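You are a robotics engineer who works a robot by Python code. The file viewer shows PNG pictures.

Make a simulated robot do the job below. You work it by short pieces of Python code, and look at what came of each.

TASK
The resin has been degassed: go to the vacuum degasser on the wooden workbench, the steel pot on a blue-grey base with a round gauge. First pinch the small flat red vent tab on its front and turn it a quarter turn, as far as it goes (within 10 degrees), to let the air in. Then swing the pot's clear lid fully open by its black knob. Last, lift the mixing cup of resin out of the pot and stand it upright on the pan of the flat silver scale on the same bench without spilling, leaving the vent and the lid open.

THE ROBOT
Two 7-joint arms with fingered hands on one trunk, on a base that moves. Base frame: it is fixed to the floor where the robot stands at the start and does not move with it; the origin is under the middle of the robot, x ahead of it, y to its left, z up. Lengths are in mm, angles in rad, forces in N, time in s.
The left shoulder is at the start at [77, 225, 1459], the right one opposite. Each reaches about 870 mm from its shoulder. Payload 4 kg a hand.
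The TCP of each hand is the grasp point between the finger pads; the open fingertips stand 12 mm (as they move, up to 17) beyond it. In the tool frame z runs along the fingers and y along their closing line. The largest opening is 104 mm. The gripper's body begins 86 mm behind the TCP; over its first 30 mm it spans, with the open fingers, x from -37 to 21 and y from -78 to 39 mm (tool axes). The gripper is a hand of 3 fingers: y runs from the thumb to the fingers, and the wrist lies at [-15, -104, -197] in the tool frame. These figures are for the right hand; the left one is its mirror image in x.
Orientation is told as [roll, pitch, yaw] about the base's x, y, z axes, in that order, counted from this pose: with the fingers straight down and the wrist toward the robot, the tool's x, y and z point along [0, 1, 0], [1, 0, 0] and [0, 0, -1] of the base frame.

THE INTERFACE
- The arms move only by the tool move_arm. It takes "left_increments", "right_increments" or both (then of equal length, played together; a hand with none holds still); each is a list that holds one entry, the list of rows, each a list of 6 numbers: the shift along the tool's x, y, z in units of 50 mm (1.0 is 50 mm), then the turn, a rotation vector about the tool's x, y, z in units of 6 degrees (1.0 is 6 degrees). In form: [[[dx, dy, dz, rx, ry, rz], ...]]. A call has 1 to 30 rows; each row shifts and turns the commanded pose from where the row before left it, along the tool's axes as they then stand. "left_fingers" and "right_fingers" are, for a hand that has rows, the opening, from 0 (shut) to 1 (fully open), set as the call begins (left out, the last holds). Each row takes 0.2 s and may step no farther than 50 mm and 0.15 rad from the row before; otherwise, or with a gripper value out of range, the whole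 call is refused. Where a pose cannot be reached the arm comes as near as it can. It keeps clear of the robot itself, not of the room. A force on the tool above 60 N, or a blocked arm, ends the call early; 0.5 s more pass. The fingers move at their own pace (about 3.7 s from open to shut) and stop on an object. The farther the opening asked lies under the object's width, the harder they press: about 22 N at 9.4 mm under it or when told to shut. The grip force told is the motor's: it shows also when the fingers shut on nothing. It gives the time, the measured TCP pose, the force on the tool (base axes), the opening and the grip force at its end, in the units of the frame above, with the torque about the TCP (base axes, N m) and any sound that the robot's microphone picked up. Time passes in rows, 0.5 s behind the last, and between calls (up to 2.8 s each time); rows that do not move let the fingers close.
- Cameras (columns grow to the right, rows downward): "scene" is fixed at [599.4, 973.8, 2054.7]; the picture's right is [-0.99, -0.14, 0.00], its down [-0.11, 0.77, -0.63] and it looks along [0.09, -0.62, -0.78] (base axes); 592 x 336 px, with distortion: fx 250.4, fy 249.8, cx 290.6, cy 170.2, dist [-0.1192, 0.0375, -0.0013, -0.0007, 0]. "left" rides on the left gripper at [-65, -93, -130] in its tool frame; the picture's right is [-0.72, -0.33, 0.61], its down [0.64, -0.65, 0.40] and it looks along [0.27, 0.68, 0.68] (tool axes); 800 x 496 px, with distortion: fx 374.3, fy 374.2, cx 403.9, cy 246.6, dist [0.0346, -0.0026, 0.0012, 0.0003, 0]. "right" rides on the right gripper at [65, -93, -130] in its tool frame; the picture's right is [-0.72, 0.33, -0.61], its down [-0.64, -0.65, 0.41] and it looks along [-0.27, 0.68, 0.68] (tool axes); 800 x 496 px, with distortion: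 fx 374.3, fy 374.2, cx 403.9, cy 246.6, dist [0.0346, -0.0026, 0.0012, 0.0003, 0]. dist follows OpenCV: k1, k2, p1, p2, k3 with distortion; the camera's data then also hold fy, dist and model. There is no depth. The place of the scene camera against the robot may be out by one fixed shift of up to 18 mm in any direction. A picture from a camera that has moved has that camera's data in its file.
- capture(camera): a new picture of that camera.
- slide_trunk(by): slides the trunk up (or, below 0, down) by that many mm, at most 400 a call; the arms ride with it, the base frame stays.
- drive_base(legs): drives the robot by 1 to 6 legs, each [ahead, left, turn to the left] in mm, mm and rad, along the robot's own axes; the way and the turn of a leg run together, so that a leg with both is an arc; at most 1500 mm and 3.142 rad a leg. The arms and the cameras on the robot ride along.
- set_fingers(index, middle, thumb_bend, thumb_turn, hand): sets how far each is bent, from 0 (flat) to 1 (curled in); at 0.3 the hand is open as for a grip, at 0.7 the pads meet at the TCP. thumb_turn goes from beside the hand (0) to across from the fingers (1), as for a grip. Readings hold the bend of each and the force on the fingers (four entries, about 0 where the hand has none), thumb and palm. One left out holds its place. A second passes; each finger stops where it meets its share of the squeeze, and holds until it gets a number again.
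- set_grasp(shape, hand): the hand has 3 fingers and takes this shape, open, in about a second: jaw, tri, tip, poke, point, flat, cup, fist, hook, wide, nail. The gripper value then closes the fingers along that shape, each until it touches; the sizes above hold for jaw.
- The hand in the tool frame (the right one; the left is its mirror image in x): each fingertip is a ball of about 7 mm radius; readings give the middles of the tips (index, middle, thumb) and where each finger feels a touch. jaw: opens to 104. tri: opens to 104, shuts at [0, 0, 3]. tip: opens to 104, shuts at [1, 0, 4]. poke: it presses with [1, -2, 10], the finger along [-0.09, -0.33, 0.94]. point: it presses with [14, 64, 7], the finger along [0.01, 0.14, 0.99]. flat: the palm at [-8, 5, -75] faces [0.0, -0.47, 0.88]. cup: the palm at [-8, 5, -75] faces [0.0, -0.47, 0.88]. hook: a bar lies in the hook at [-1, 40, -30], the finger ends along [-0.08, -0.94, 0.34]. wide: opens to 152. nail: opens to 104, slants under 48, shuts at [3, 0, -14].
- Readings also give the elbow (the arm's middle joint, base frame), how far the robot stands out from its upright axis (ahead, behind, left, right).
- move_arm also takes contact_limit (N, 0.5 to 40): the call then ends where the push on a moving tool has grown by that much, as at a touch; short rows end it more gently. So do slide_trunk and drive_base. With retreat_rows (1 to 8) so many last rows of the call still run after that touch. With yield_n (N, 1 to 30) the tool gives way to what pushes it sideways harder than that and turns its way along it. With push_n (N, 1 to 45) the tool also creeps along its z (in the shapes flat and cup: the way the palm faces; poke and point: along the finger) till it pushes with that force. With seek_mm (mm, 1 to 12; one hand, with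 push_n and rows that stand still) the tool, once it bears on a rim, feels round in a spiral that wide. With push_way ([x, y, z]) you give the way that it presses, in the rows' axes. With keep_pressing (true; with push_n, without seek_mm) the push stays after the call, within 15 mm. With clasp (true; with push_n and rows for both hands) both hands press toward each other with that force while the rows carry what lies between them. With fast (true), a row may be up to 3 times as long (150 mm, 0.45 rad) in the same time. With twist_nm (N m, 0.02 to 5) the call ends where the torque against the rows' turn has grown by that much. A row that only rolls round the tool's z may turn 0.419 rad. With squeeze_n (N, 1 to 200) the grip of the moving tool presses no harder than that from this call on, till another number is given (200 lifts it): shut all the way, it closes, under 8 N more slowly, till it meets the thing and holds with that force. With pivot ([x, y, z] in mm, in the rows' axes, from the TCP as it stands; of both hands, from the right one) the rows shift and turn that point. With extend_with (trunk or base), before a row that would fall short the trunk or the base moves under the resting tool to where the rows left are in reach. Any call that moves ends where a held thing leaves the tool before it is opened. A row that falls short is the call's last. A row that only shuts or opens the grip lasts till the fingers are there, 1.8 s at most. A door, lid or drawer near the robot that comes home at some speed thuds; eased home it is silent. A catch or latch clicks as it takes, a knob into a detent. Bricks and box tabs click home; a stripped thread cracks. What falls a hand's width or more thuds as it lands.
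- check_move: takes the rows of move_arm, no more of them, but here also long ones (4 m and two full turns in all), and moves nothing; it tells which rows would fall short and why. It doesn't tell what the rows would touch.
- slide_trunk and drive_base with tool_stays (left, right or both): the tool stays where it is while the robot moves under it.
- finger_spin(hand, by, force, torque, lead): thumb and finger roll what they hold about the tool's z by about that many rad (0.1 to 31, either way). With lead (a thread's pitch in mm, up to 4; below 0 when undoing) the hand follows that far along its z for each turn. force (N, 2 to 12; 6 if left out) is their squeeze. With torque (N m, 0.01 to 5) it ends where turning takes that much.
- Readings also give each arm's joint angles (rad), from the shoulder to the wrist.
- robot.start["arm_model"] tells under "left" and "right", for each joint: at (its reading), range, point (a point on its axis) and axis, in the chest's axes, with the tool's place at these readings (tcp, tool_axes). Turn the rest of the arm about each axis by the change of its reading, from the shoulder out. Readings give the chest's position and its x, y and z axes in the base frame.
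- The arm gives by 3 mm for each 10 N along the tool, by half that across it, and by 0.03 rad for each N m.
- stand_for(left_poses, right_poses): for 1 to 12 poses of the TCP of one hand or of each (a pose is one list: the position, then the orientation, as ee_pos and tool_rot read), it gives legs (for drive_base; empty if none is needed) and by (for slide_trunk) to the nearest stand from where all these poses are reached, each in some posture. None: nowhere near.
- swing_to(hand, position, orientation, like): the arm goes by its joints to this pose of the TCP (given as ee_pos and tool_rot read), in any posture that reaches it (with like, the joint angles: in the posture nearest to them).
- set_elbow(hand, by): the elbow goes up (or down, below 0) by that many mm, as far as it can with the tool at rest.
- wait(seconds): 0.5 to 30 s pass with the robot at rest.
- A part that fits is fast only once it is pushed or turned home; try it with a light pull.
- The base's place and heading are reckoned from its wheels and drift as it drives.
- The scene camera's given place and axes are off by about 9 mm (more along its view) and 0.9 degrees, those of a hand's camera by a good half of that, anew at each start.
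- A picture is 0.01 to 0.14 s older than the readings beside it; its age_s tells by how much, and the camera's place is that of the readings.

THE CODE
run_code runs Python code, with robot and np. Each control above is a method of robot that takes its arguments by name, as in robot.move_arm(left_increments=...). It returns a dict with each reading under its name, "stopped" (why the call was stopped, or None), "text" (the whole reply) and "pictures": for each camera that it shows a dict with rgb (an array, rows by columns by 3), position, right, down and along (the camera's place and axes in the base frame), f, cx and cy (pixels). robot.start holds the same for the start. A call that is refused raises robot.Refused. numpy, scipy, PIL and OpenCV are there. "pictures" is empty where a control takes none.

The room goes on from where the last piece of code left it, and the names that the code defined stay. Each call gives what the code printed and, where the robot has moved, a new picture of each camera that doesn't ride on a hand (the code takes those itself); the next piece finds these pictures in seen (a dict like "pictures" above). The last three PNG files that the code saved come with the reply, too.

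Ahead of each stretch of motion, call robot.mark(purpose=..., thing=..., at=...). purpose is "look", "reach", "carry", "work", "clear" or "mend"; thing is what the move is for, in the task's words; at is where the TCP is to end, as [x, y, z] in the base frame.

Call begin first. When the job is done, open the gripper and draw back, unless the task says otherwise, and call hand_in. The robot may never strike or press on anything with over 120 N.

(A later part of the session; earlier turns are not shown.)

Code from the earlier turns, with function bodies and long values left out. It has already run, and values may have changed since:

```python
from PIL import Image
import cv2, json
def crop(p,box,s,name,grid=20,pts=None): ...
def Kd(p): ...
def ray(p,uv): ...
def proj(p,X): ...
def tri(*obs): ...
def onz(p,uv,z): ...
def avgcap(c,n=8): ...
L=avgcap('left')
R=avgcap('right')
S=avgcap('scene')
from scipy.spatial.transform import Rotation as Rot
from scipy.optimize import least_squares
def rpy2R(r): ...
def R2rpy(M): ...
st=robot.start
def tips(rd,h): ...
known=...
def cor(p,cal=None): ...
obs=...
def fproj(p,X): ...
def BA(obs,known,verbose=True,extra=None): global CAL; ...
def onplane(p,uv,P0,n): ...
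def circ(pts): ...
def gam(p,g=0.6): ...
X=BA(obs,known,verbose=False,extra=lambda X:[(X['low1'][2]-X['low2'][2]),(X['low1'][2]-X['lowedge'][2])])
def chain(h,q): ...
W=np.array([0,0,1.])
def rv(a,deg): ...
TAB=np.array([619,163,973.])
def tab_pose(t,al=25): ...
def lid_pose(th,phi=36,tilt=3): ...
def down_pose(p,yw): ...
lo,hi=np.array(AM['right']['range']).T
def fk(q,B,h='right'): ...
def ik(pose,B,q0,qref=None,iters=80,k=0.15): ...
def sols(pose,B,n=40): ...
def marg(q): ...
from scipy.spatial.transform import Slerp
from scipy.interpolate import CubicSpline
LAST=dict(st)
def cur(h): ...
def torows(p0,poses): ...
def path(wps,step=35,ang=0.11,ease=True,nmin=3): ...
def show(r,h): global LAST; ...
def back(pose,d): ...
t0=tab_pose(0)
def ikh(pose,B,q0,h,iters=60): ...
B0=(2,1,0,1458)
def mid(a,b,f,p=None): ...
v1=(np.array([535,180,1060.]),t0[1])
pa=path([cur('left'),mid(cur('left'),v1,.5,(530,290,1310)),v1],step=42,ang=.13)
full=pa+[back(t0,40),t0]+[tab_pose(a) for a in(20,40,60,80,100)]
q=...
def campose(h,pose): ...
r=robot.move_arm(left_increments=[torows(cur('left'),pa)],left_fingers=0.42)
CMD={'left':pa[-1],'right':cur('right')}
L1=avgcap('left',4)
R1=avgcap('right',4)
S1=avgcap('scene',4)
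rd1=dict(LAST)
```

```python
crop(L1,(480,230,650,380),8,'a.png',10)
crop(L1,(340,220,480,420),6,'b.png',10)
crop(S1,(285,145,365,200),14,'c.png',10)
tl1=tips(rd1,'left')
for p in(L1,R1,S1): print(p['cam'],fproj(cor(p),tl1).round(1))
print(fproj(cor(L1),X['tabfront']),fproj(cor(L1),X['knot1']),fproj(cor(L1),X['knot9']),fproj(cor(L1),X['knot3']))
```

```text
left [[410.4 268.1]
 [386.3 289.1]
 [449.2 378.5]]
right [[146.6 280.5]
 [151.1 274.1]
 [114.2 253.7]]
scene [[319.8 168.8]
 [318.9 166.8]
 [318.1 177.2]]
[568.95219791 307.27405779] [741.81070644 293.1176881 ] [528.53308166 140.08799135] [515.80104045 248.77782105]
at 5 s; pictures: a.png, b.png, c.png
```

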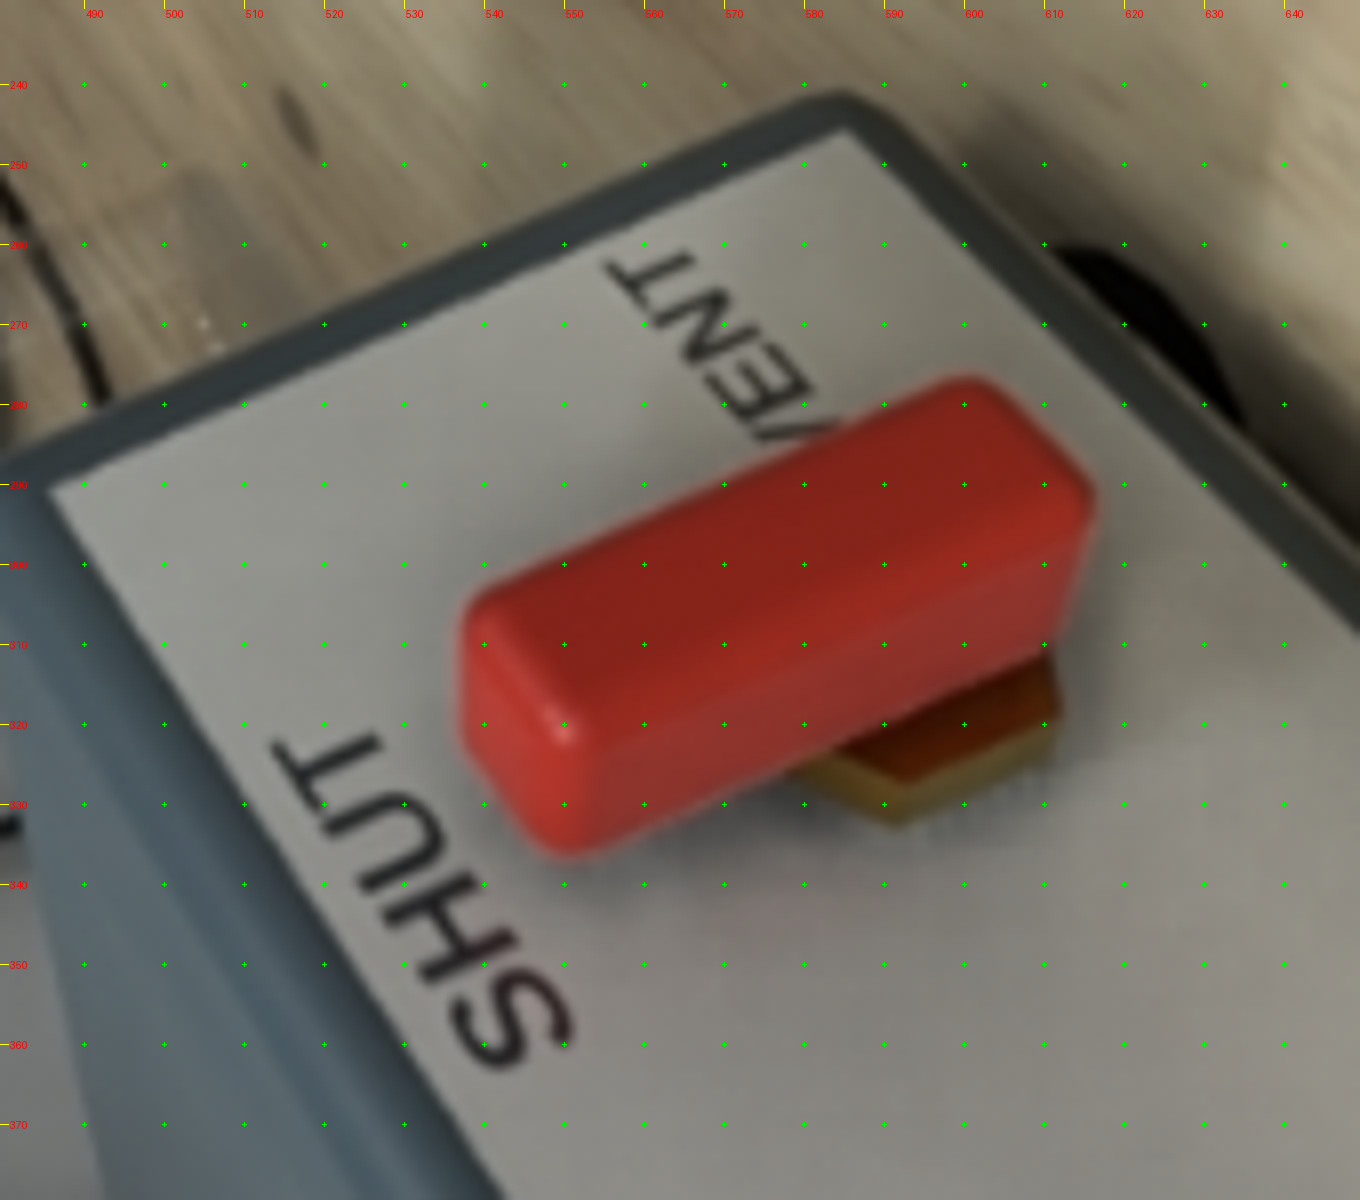

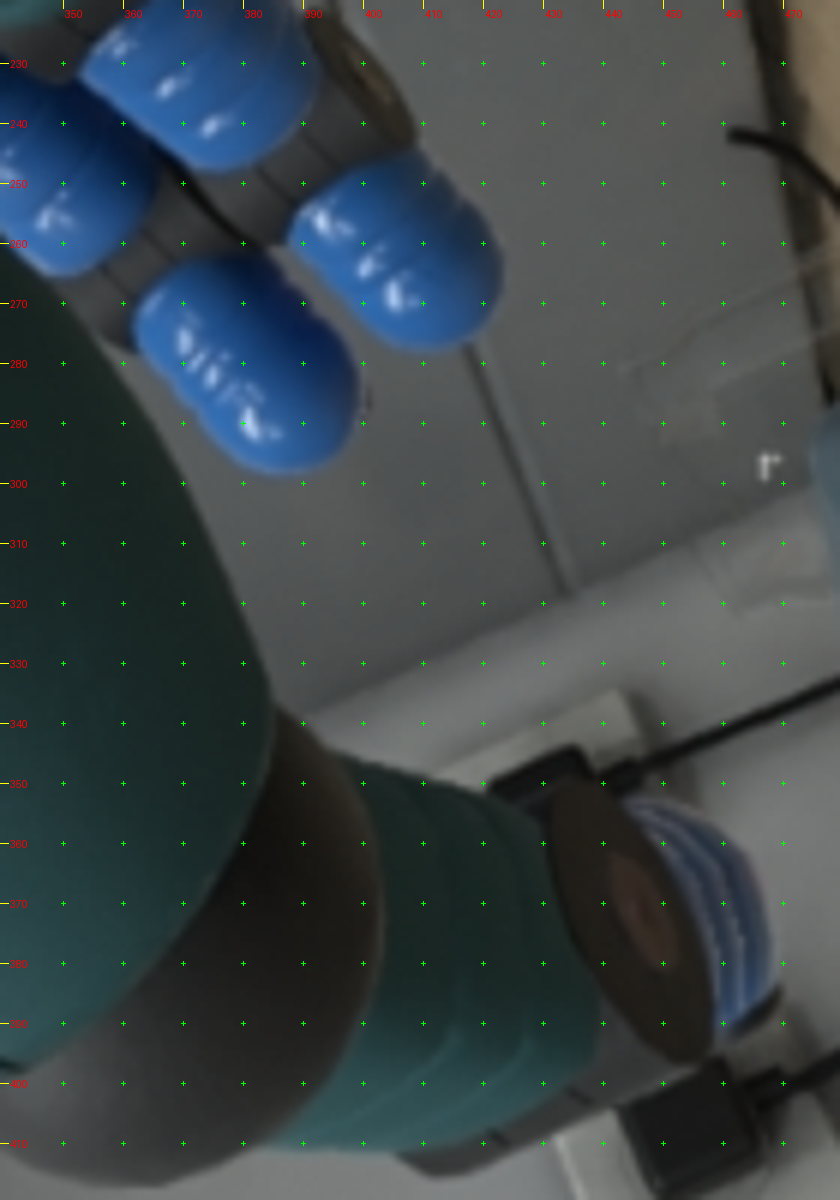

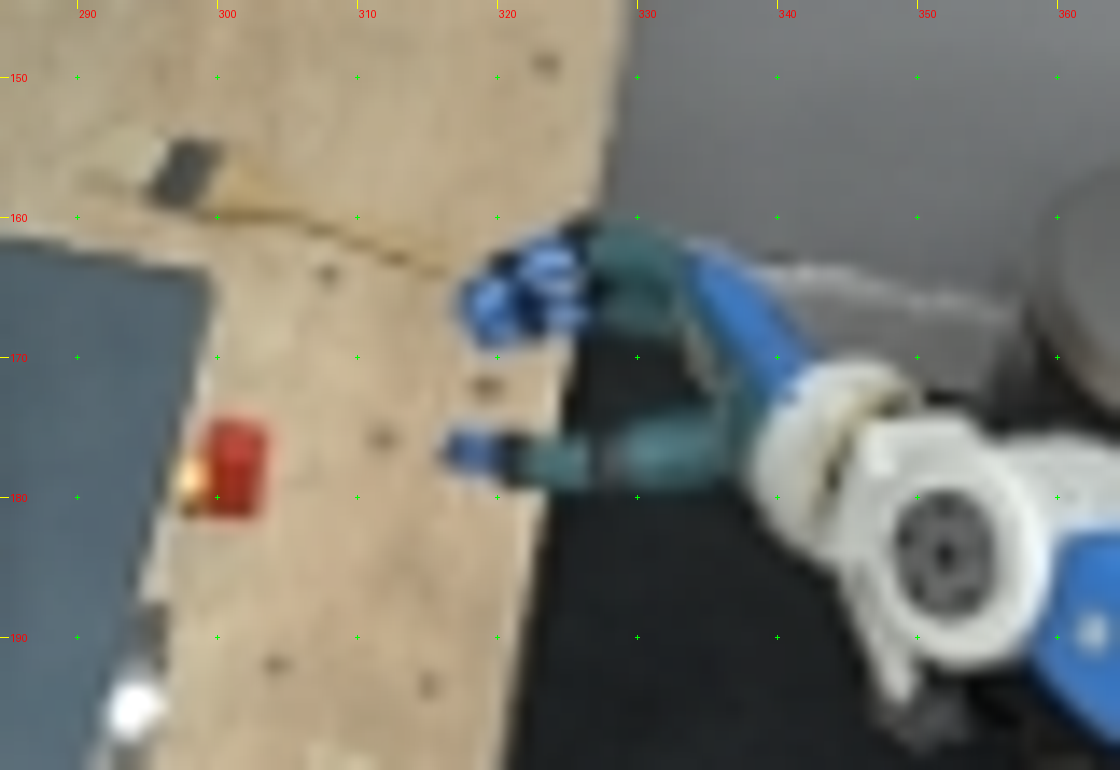

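```python
L1['sig']=0.8
obs['knot1'].append((L1,(746,283.5)));obs['knot9'].append((L1,(530,134.7)));obs['knot3'].append((L1,(516.7,244.7)))
obs['knot10']=[(L1,(594,140.3)),(R,(177.5,316.5)),(S,(311.8,175.8))]
obs['knot11']=[(L1,(565.5,69.3)),(R,(176.7,343.7)),(S,(319.2,172.1))]
obs['panelTR']=[(L1,(485.3,290.6)),(L,(730.6,196.6)),(R,(207,262.7))]
obs['panelBR']=[(L1,(585.2,245.6)),(L,(732,221)),(R,(195.7,279))]
obs['panelTL']=[(L,(546.3,307)),(R,(50.7,134))]
obs['tabfront'].append((L1,(578,299.5)))
obs['bracketR']=[(L1,(328.5,454)),(R,(451,112.5))]
obs['sock']=[(L1,(445.5,440.5)),(R,(376,145.5))]
obs['clock']=[(L1,(390.5,117)),(R,(364.5,373.3))]
known+=[(L1,(410.7,265),tl1[0],1.5),(L1,(387,286),tl1[1],1.5),(R1,(118,251.5),tl1[2],.7),(R1,(153.5,272.5),tl1[1],.7),(S1,(317.8,176.8),tl1[2],.5)]
ex=lambda X:[(X['low1'][2]-X['low2'][2]),(X['low1'][2]-X['lowedge'][2]),(X['panelTR'][2]-X['panelTL'][2])*2,(X['hingeL'][2]-X['hingeR'][2])*2,*(X['panelTR'][:2]-X['panelBR'][:2])*2]
X=BA(obs,known,extra=ex)
d=X['panelTL']-X['panelTR'];print('yaw',np.degrees(np.arctan2(-d[0],d[1])))
```

```text
res low2 left (723, 356.7) [  0.3 -17.4]
  res low2 right (128.3, 344) [-2.  -0.2]
  known left [ 0.4 -1.1]
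  known left [ 0.  -2.5]
  known right [-0.2 -0.5]
  known right [ 0.1 -0.2]
  known scene [-1.  0.]
  known scene [-0.3 -0.4]
  known scene [-0.5  0.5]
  known scene [-0.2  0.9]
  known left [0.  0.9]
  known left [-0.2  0.7]
  known right [-1.2  0.7]
  known right [-0.1  0. ]
  known scene [-0.2 -0. ]
{'left': array([-3.02,  2.47,  0.75, -0.17, -0.25,  0.2 ]), 'right': array([-0.03, -2.36,  3.92,  0.03,  0.35,  0.16]), 'scene': array([ 2.06,  1.36, 10.97, -0.4 ,  1.46, -0.68])} bench 900.9386404094645 0.9021840095504922
knobtop [ 745.9  262.4 1197. ] [1.4 0.8 1.7]
knobfoot [ 747.1  263.2 1169.7] [1.8 0.8 2.2]
hingeL [ 972.7  294.7 1164.5] [2.9 1.3 2.1]
hingeR [ 964.9  195.2 1164.5] [2.8 1.3 2.1]
baseFL_top [ 665.  435. 1014.] [1.5 1.2 2.5]
baseFR_top [ 636.4  106.7 1017.4] [1.2 1.  2.5]
baseBL_top [ 996.   411.1 1010.9] [3.4 1.6 3.5]
baseFL_bot [663.8 435.4 914.6] [1.7 1.2 2.8]
baseFR_bot [637.1 105.6 914.5] [1.6 1.2 3.6]
tabtop [617.7 163.8 991.8] [1.2 0.9 2.4]
tabfront [609.1 164.5 966.8] [0.9 0.8 0.9]
gauge [637.1 270.2 968.8] [1.5 0.8 3.1]
brushferrule [565.9 292.  910. ] [1.2 0.9 2.8]
brush2ferrule [657.6 -39.1 908.1] [2.3 1.7 4.9]
knot1 [593.4 204.4 901. ] [1.  0.7 1. ]
knot2 [533.5 205.  900.9] [0.9 0.8 1. ]
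knot3 [783.4 -45.5 900.9] [1.3 1.4 1. ]
knot4 [879.2 640.3 901. ] [2.4 1.6 1. ]
knot5 [773.6 492.5 901. ] [1.9 1.4 1. ]
knot6 [568.  633.8 901. ] [1.7 1.4 1. ]
knot7 [1012.6  -66.   900.9] [2.1 2.  1. ]
knot8 [1081.5 -107.7  900.9] [2.4 2.2 1. ]
knot9 [592.5   4.8 901. ] [0.9 1.3 1. ]
knotring [885.9 765.6 900.9] [2.6 1.8 1. ]
scalebtn [639.8 618.9 919.8] [2.1 1.6 3.8]
glove2 [1025.5  545.5 1542.2] [2.9 1.5 1.4]
shelfR [ 901.6 -158.8 1541.4] [3.4 2.  1.8]
cuprim [ 834.1  255.5 1102.3] [2.5 1.  2.7]
low1 [620.9 362.1 219.4] [ 3.2  2.2 10.8]
low2 [635.3 167.  219.2] [ 4.   3.5 10.9]
lowedge [583.7 398.1 219.5] [ 2.9  2.3 10.8]
knot10 [561.3  87.6 900.9] [0.8 1.  1. ]
knot11 [520.6  54.8 900.9] [0.7 1.1 1. ]
panelTR [ 633.9  111.8 1006.8] [0.8 0.8 0.7]
panelBR [634.  111.8 921.6] [0.8 0.8 0.9]
panelTL [ 660.3  430.4 1006.7] [1.2 0.9 0.9]
bracketR [1128.9  -58.5 1332.1] [3.2 2.2 1.5]
sock [1132.4   12.  1111.6] [3.3 2.1 1.6]
clock [ 660.  -299.4  970.7] [1.4 2.3 1.7]
yaw -4.736495584359444
at 5 s; pictures: none, as the robot has not moved
```

```python
del obs['low2']
ex=lambda X:[(X['low1'][2]-X['lowedge'][2]),(X['panelTR'][2]-X['panelTL'][2])*2,(X['hingeL'][2]-X['hingeR'][2])*2,*(X['panelTR'][:2]-X['panelBR'][:2])*2]
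X=BA(obs,known,extra=ex,verbose=False)
d=X['panelTL']-X['panelTR'];yaw=np.arctan2(-d[0],d[1]);print(np.degrees(yaw))
U=np.array([np.cos(yaw),np.sin(yaw),0]);V=np.array([-np.sin(yaw),np.cos(yaw),0])
def redpts(p,c,rad):
    u,v=fproj(cor(p),c).round().astype(int);s=6;x0=max(u-rad,0);y0=max(v-rad,0)
    a=cv2.resize(p['rgb'][y0:v+rad,x0:u+rad],None,fx=s,fy=s,interpolation=cv2.INTER_CUBIC).astype(float)
    m=(a[...,0]>1.75*a[...,1])&(a[...,2]>0.55*a[...,1])&(a[...,0]>90)
    n,lab,stt,_=cv2.connectedComponentsWithStats(cv2.morphologyEx(m.astype(np.uint8),cv2.MORPH_OPEN,np.ones((9,9))));k=1+np.argmax(stt[1:,4])
    yy,xx=np.nonzero(lab==k);return np.c_[(xx+.5)/s-.5+x0,(yy+.5)/s-.5+y0]
dirs=np.array([[np.cos(a),np.sin(a)] for a in np.linspace(0,2*np.pi,24,endpoint=False)])
sg=np.array([[a,b,c] for a in(-1,1) for b in(-1,1) for c in(-1,1)])
views=[(cor(p),(redpts(p,X['tabfront']+8*U,rad)@dirs.T).max(0)) for p,rad in((L1,60),(L,25),(R,25))]
def supp(p,c,h,ang=0,rr=2.5):
    C=c+(sg*(h-rr))@(np.array([U,V,W])@rv(U,ang).T);uv=fproj(p,C);rp=rr*p['f']/((C-p['position'])@p['along'])
    return (uv@dirs.T+rp[:,None]).max(0)
so=least_squares(lambda x:np.concatenate([supp(p,x[:3],x[3:6])-s for p,s in views]),np.r_[X['tabfront']+10*U,11,8,21])
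print(so.x.round(1),np.abs(so.fun).max())
TABC,TABH=so.x[:3],so.x[3:]
P0=X['panelTR']
print('panel dist',(P0-TABC)@U)
for uv in[(578,326),(591,333),(610,324.5)]:
    q_=onplane(cor(L1),uv,P0,U);print('nut',(q_-TABC)@V,q_[2])
for nm,uv in[('T',(560,261)),('V',(579,283)),('SHUT_T',(520,321.5)),('SHUT_S',(546,362))]:
    q_=onplane(cor(L1),uv,P0,U);print(nm,(q_-TABC)@V,q_[2])
for k in['knobtop','knobfoot','hingeL','hingeR','cuprim','low1','lowedge']:print(k,X[k].round(1))
```

```text
-4.683627967383967
[618.9 163.2 967.2  10.7   7.6  23.4] 1.6883591614890179
panel dist 19.033639900161166
nut 4.19022961746866 966.6
nut 11.813843623504326 962.7
nut 11.913509699476364 949.0
T -46.68341652547993 945.3
V -23.704743059374156 945.7
SHUT_T -15.68246474945031 997.7
SHUT_S 16.53081068229726 998.5
knobtop [ 745.7  262.6 1197. ]
knobfoot [ 746.9  263.4 1169.7]
hingeL [ 972.4  295.  1164.5]
hingeR [ 964.7  195.6 1164.5]
cuprim [ 833.9  255.7 1102.3]
low1 [618.3 360.4 232.2]
lowedge [581.4 396.  232.1]
at 5 s; pictures: none, as the robot has not moved
```

```python
p,M=cur('left')
for uv in[(149,301),(155,296),(162,281),(100,315),(115,305)]:
    print(uv,(M.T@(onplane(cor(R1),uv,p+M[:,0]*14,M[:,0])-p)).round(1))
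AX=np.array([TABC[0],TABC[1],955.9])
def tab_pose(t,al=15,be=8):
    M=np.array([W,-V,U]).T;M=rv(V,al)@rv(W,-be)@M
    c=AX+W*10-U*0.0
    p=c-M@np.array([1.3,0,4.])
    Q=rv(U,t);return AX+Q@(p-AX),Q@M
tp=np.array([[-6,14.6,4.3],[11,14.6,4],[0,-14.6,3]])
t0=tab_pose(0);print(t0[0],((t0[0]+tp@t0[1].T-TABC)@np.array([U,V,W]).T).round(1))
for t in(0,30,60,90,95):
    p,M=tab_pose(t);print(t,[(p+M@np.array(a))[2].round() for a in([-65,-93,-130],[-12,48,-22],[16,48,-22],[-15,41,-75],[20,41,-75])])
pb=path([CMD['left'],back(t0,45)],step=25)
print(robot.check_move(left_increments=[torows(CMD['left'],pb+[t0]+[tab_pose(a) for a in(20,40,60,80,100)])])['text'])
```

```text
(149, 301) [ 14.   60.2 -46.1]
(155, 296) [ 14.   59.4 -32.7]
(162, 281) [14.  46.9 -2.2]
(100, 315) [  14.    38.9 -108.2]
(115, 305) [ 14.   38.5 -84. ]
[614.84396334 164.07597852 965.66949737] [[ -3.6 -14.5  -7.9]
 [  0.5 -14.5   8.6]
 [  0.7  14.6  -2.9]]
0 [np.float64(933.0), np.float64(961.0), np.float64(988.0), np.float64(972.0), np.float64(1006.0)]
30 [np.float64(991.0), np.float64(939.0), np.float64(962.0), np.float64(955.0), np.float64(984.0)]
60 [np.float64(1040.0), np.float64(921.0), np.float64(934.0), np.float64(938.0), np.float64(955.0)]
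90 [np.float64(1067.0), np.float64(912.0), np.float64(912.0), np.float64(926.0), np.float64(926.0)]
95 [np.float64(1068.0), np.float64(912.0), np.float64(909.0), np.float64(925.0), np.float64(922.0)]
every row is in reach
left fingertips at the last pose, as now bent (base frame): [[611.0, 165.0, 928.0], [614.0, 148.0, 925.0], [619.0, 150.0, 984.0]]
at 5 s; pictures: scene
```

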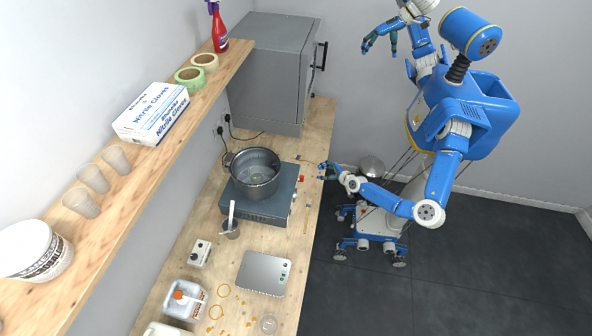

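```python
def tab_pose(t,al=15,be=14):
    M=np.array([W,-V,U]).T;M=rv(V,al)@rv(W,-be)@M
    c=AX+W*10+U*1.3
    p=c-M@np.array([1.3,0,4.])
    Q=rv(U,t);return AX+Q@(p-AX),Q@M
def go(h,poses,fingers=None,**kw):
    a={h+'_increments':[torows(CMD[h],poses)]}
    if fingers is not None:a[h+'_fingers']=fingers
    r=robot.move_arm(**a,**kw);show(r,h)
    CMD[h]=poses[-1] if r['stopped'] is None else cur(h)
    c=cur(h);print('  err',(c[0]-poses[-1][0]).round(1),np.degrees(Rot.from_matrix(c[1]@poses[-1][1].T).as_rotvec()).round(1))
    return r
t0=tab_pose(0)
pb=path([CMD['left'],(t0[0]-U*36+W*20,t0[1]),t0],step=20)
print(np.array([p for p,_ in pb]).round())
robot.mark(purpose="reach",thing="red vent tab",at=[float(v) for v in t0[0]])
r=go('left',pb+[t0],fingers=0.34)
L2=avgcap('left',3);R2=avgcap('right',3);rd2=dict(LAST)
box=TABC+(sg*TABH)@np.array([U,V,W])
crop(cor(L2),(300,200,560,440),5,'a.png',20,pts=list(box)+list(tips(rd2,'left')))
crop(cor(R2),(100,210,240,330),8,'b.png',20,pts=list(box))
print(((tips(rd2,'left')-TABC)@np.array([U,V,W]).T).round(1))
```

```text
[[ 537.  179. 1054.]
 [ 542.  177. 1042.]
 [ 550.  174. 1025.]
 [ 559.  171. 1009.]
 [ 570.  169.  995.]
 [ 584.  167.  983.]
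 [ 599.  166.  974.]
 [ 611.  165.  968.]
 [ 616.  164.  966.]]
stopped: None t 6.9
  left_ee_pos: [615.3, 162.9, 967.4]
  left_tool_rot: [1.316, -0.064, -1.89]
  left_contact_force: [-0.4, 0.8, -0.5]
  left_torque: [0.01, -0.04, 0.0]
  left_finger_gap: 36.0
  left_gripper_force: 0.1
  left_shape: jaw
  left_bend: [0.57, 0.57, 0.56, 1.0]
  left_finger forces: [0.1, 0.1, 0.0, 0.0, 0.0, 0.0]
  left_fingertips: [[-6.6, 24.4, 4.1], [10.9, 25.3, 4.2], [-0.2, -25.4, 2.7]]
  left_joint angles: [0.52, 0.705, -1.145, 0.998, 0.18, 0.733, -0.707]
  left_elbow: [242.2, 399.1, 1244.4]
  left joints allow a turn about the tool's z of: [4.538, -4.014]
  trunk travel left (down, up): [-873.0, 67.0]
  robot x, y, heading: [2.2, 1.5, -0.006]
  stands out: [638.0, 304.0, 467.0, 396.0]
  chest position: [3.2, 1.2, 1457.7]
  chest axes: [[1.0, 0.0, -0.0022], [0.0, 1.0, -0.0008], [0.0022, 0.0008, 1.0]]
  err [-1.  -1.5  1.8] [-0.1  0.  -0.1]
[[ -7.2 -25.2  -5.7]
 [ -2.8 -26.1  11.3]
 [  4.8  23.4  -2.3]]
at 7 s; pictures: scene, a.png, b.png
```

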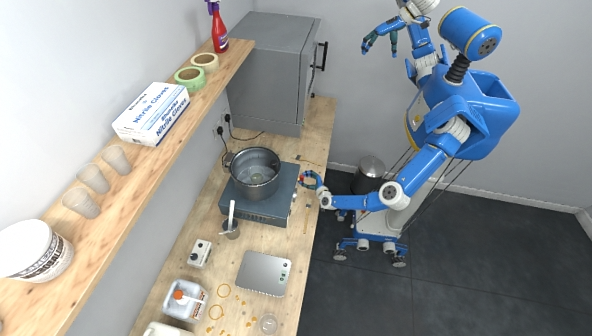

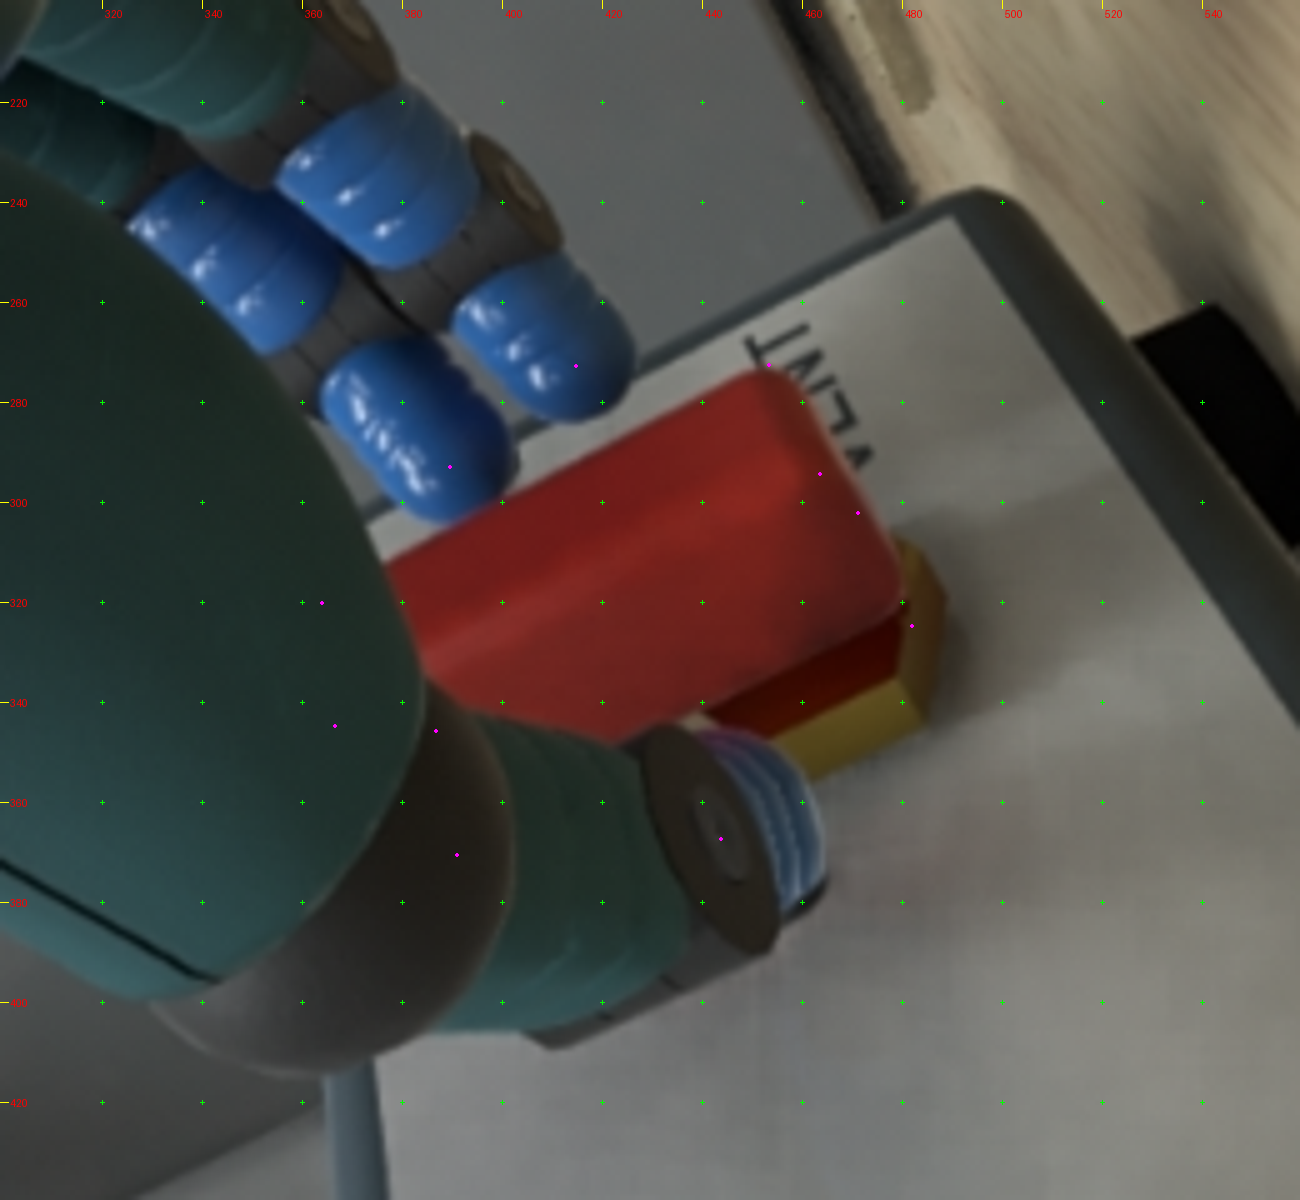

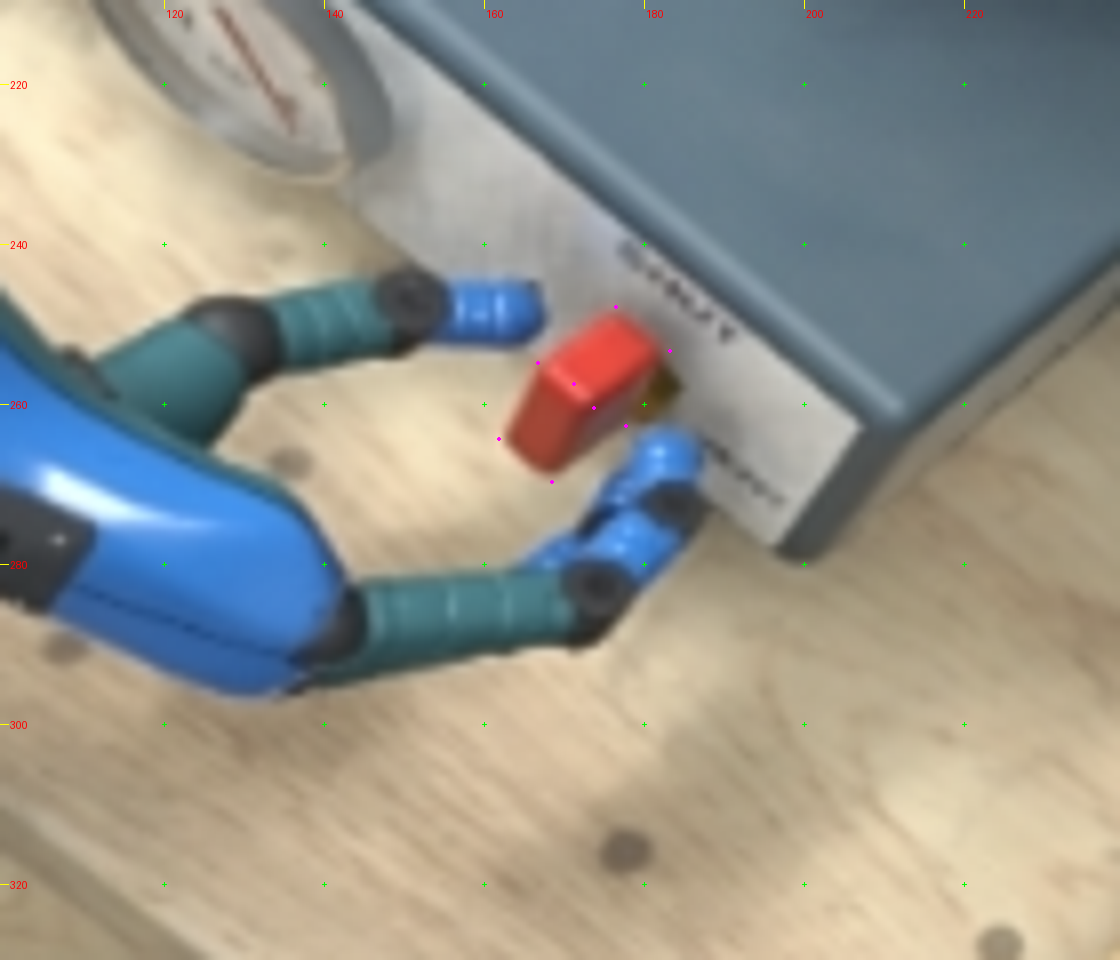

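```python
CMD['left']=cur('left')
robot.mark(purpose="work",thing="red vent tab",at=[float(v) for v in tab_pose(90)[0]])
r=go('left',[t0]*5,fingers=0.0)
print(((tips(LAST,'left')-TABC)@np.array([U,V,W]).T).round(1))
L3=avgcap('left',2)
crop(cor(L3),(300,200,560,440),4,'a.png',20,pts=list(box))
```

```text
stopped: None t 8.3
  left_ee_pos: [616.1, 166.5, 964.6]
  left_tool_rot: [1.317, -0.06, -1.888]
  left_contact_force: [0.2, 0.7, 0.4]
  left_mean force: [-0.33, -0.53, 0.28]
  left_torque: [0.0, -0.02, -0.01]
  left_finger_gap: 12.7
  left_gripper_force: 19.0
  left_shape: jaw
  left_bend: [0.63, 0.62, 0.66, 1.0]
  left_finger forces: [1.3, 0.9, 0.0, 0.1, 1.7, 0.1]
  left_fingertips: [[-5.8, 16.3, 3.8], [10.5, 16.3, 4.0], [-0.1, -13.0, 2.6]]
  left_touch: [[-5.8, 10.0, 3.1], [10.9, 10.3, 3.7], [-0.6, -6.0, 4.9]]
  left_joint angles: [0.52, 0.698, -1.145, 0.981, 0.18, 0.744, -0.707]
  left_elbow: [241.1, 394.4, 1243.9]
  left joints allow a turn about the tool's z of: [4.887, -4.014]
  trunk travel left (down, up): [-873.0, 67.0]
  robot x, y, heading: [2.2, 1.5, -0.006]
  stands out: [634.0, 305.0, 466.0, 395.0]
  chest position: [3.1, 1.4, 1457.7]
  chest axes: [[1.0, 0.0, -0.0021], [0.0, 1.0, -0.001], [0.0021, 0.001, 1.0]]
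  err [-0.2  2.1 -1. ] [ 0.1 -0.1  0.1]
[[ -4.8 -13.6  -8.2]
 [ -0.4 -13.7   7.5]
 [  2.3  15.1  -4.2]]
at 8 s; pictures: scene, a.png
```

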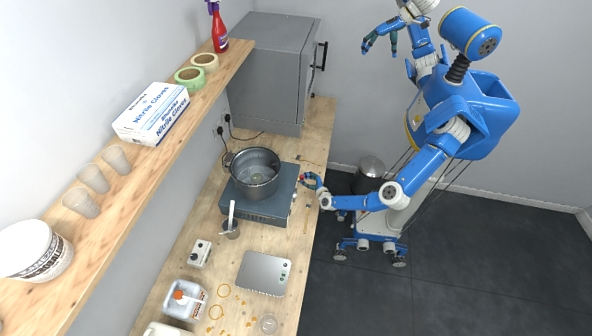

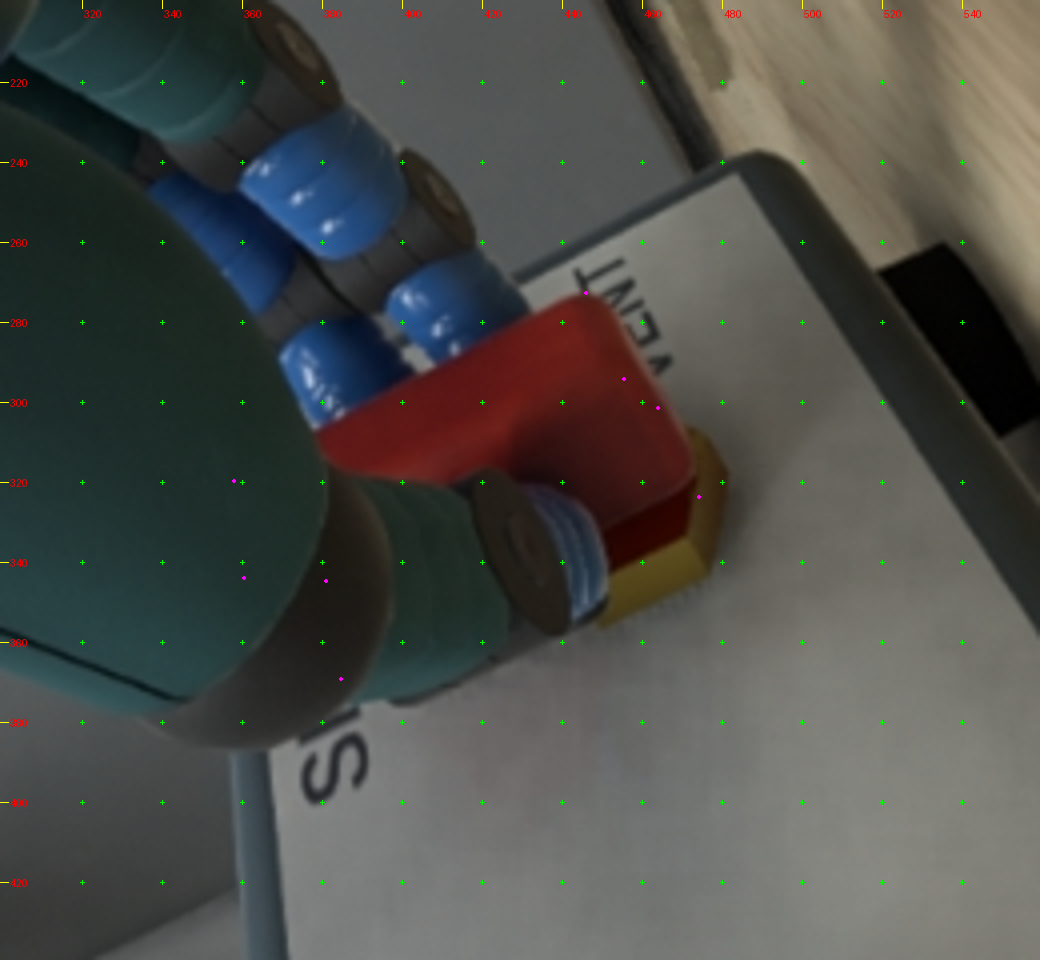

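```python
g0=cur('left');CMD['left']=g0
def turned(t): Q=rv(U,t);return AX+Q@(g0[0]-AX),Q@g0[1]
angs=[0,2,6,12,19,26,33,40,47,54,61,68,74,79,83,86,88,90,92,92]
r=go('left',[turned(a) for a in angs],twist_nm=0.6)
print('turned',np.degrees(Rot.from_matrix(cur('left')[1]@g0[1].T).as_rotvec())@U)
L4=avgcap('left',3);R4=avgcap('right',3)
box90=AX+(box-AX)@rv(U,90).T
crop(cor(L4),(280,160,620,460),4,'a.png',20,pts=list(box90))
crop(cor(R4),(90,180,240,330),7,'b.png',20,pts=list(box90))
```

```text
stopped: None t 13.5
  left_ee_pos: [615.3, 154.2, 957.6]
  left_tool_rot: [-0.14, 1.33, -3.098]
  left_contact_force: [0.9, 0.0, -0.7]
  left_torque: [-0.13, -0.03, 0.01]
  left_finger_gap: 11.0
  left_gripper_force: 21.9
  left_shape: jaw
  left_bend: [0.64, 0.64, 0.67, 1.0]
  left_finger forces: [17.0, 7.0, 0.0, 0.0, 17.2, 0.1]
  left_fingertips: [[-4.9, 15.3, 4.2], [11.6, 14.4, 3.9], [1.0, -10.5, 1.9]]
  left_touch: [[-5.9, 10.2, 3.1], [11.5, 9.6, 3.5], [0.9, -6.1, 3.0]]
  left_joint angles: [1.082, 0.55, -1.876, 1.429, 0.339, -1.0, -1.114]
  left_elbow: [361.8, 316.9, 1333.4]
  left joints allow a turn about the tool's z of: [1.92, -1.222]
  trunk travel left (down, up): [-873.0, 67.0]
  robot x, y, heading: [2.2, 1.5, -0.006]
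  stands out: [631.0, 304.0, 398.0, 396.0]
  chest position: [5.2, 0.7, 1457.0]
  chest axes: [[1.0, 0.0, -0.0043], [0.0, 1.0, -0.0006], [0.0043, 0.0006, 1.0]]
  err [ 0.2 -0.5 -1.1] [-0.2  0.2  0. ]
turned 91.78792652549897
at 13 s; pictures: scene, a.png, b.png
```

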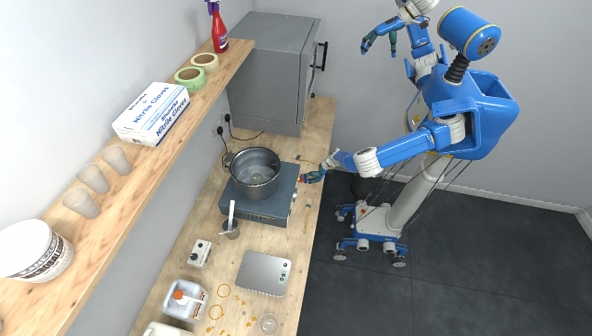

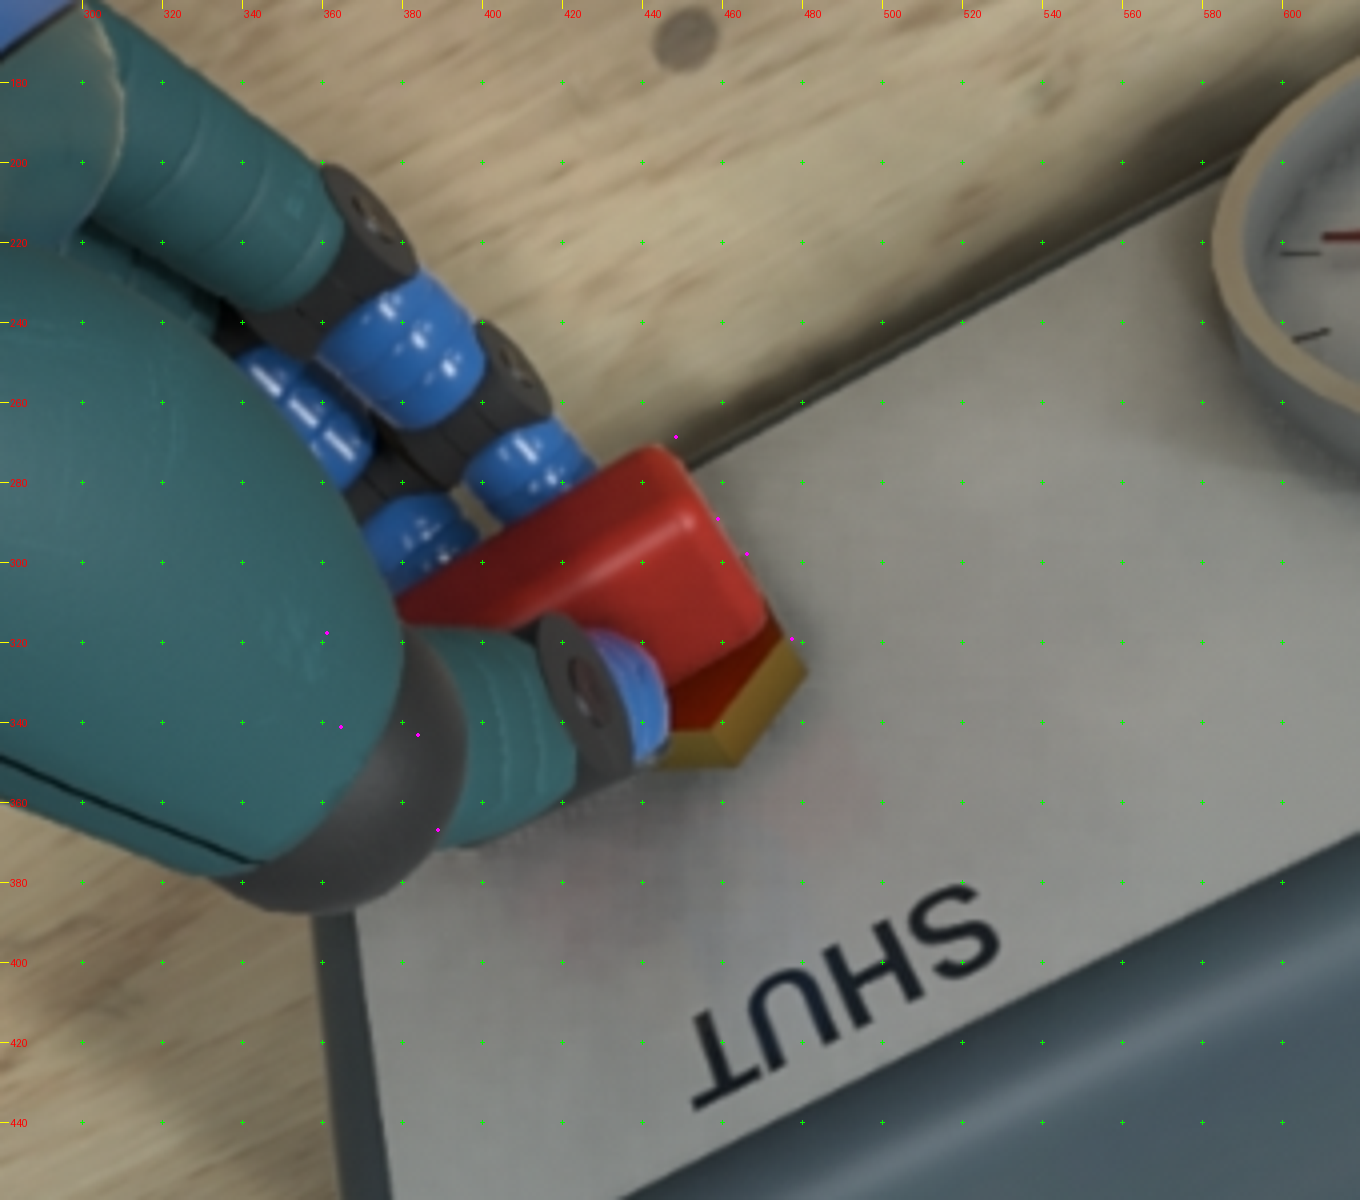

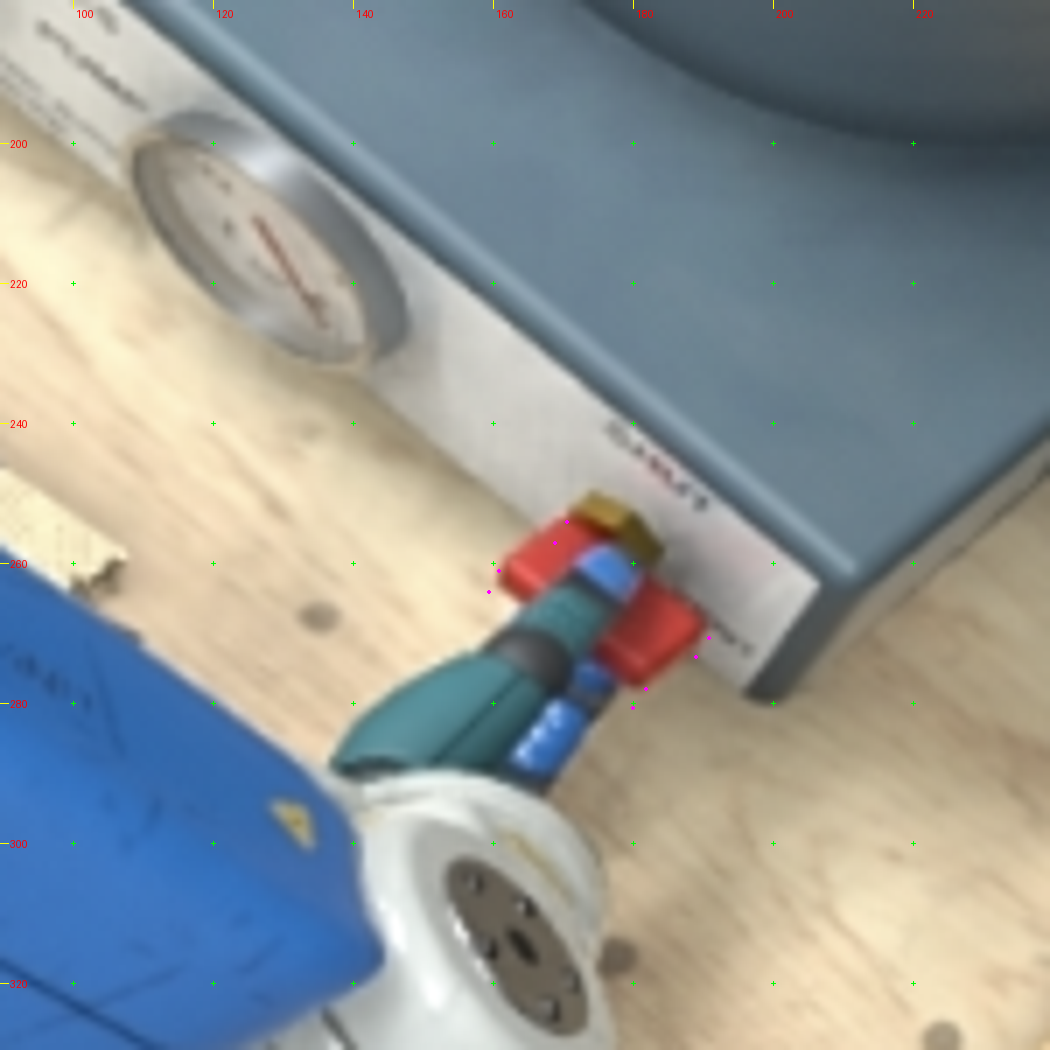

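```python
def tabang(p,uvs):
    q=[onplane(cor(p),uv,TABC-U*9,U) for uv in uvs];d=q[0]-q[1]
    return np.degrees(np.arctan2(-d@V,d[2])).round(1),[((a-AX)@np.array([V,W]).T).round(1) for a in q]
print(tabang(L3,[(379,306),(441,273.7)]))
print(tabang(L4,[(379,309.8),(440,271.5)]))
crop(cor(L4),(360,250,490,360),10,'a.png',10,pts=list(box90))
crop(cor(L3),(360,250,490,360),10,'b.png',10,pts=list(box))
```

```text
(np.float64(1.0), [array([-11.2,  23.8]), array([-10.6,  -9.6])])
(np.float64(85.6), [array([-25.9,  -8.3]), array([  7.9, -10.9])])
at 13 s; pictures: a.png, b.png
```

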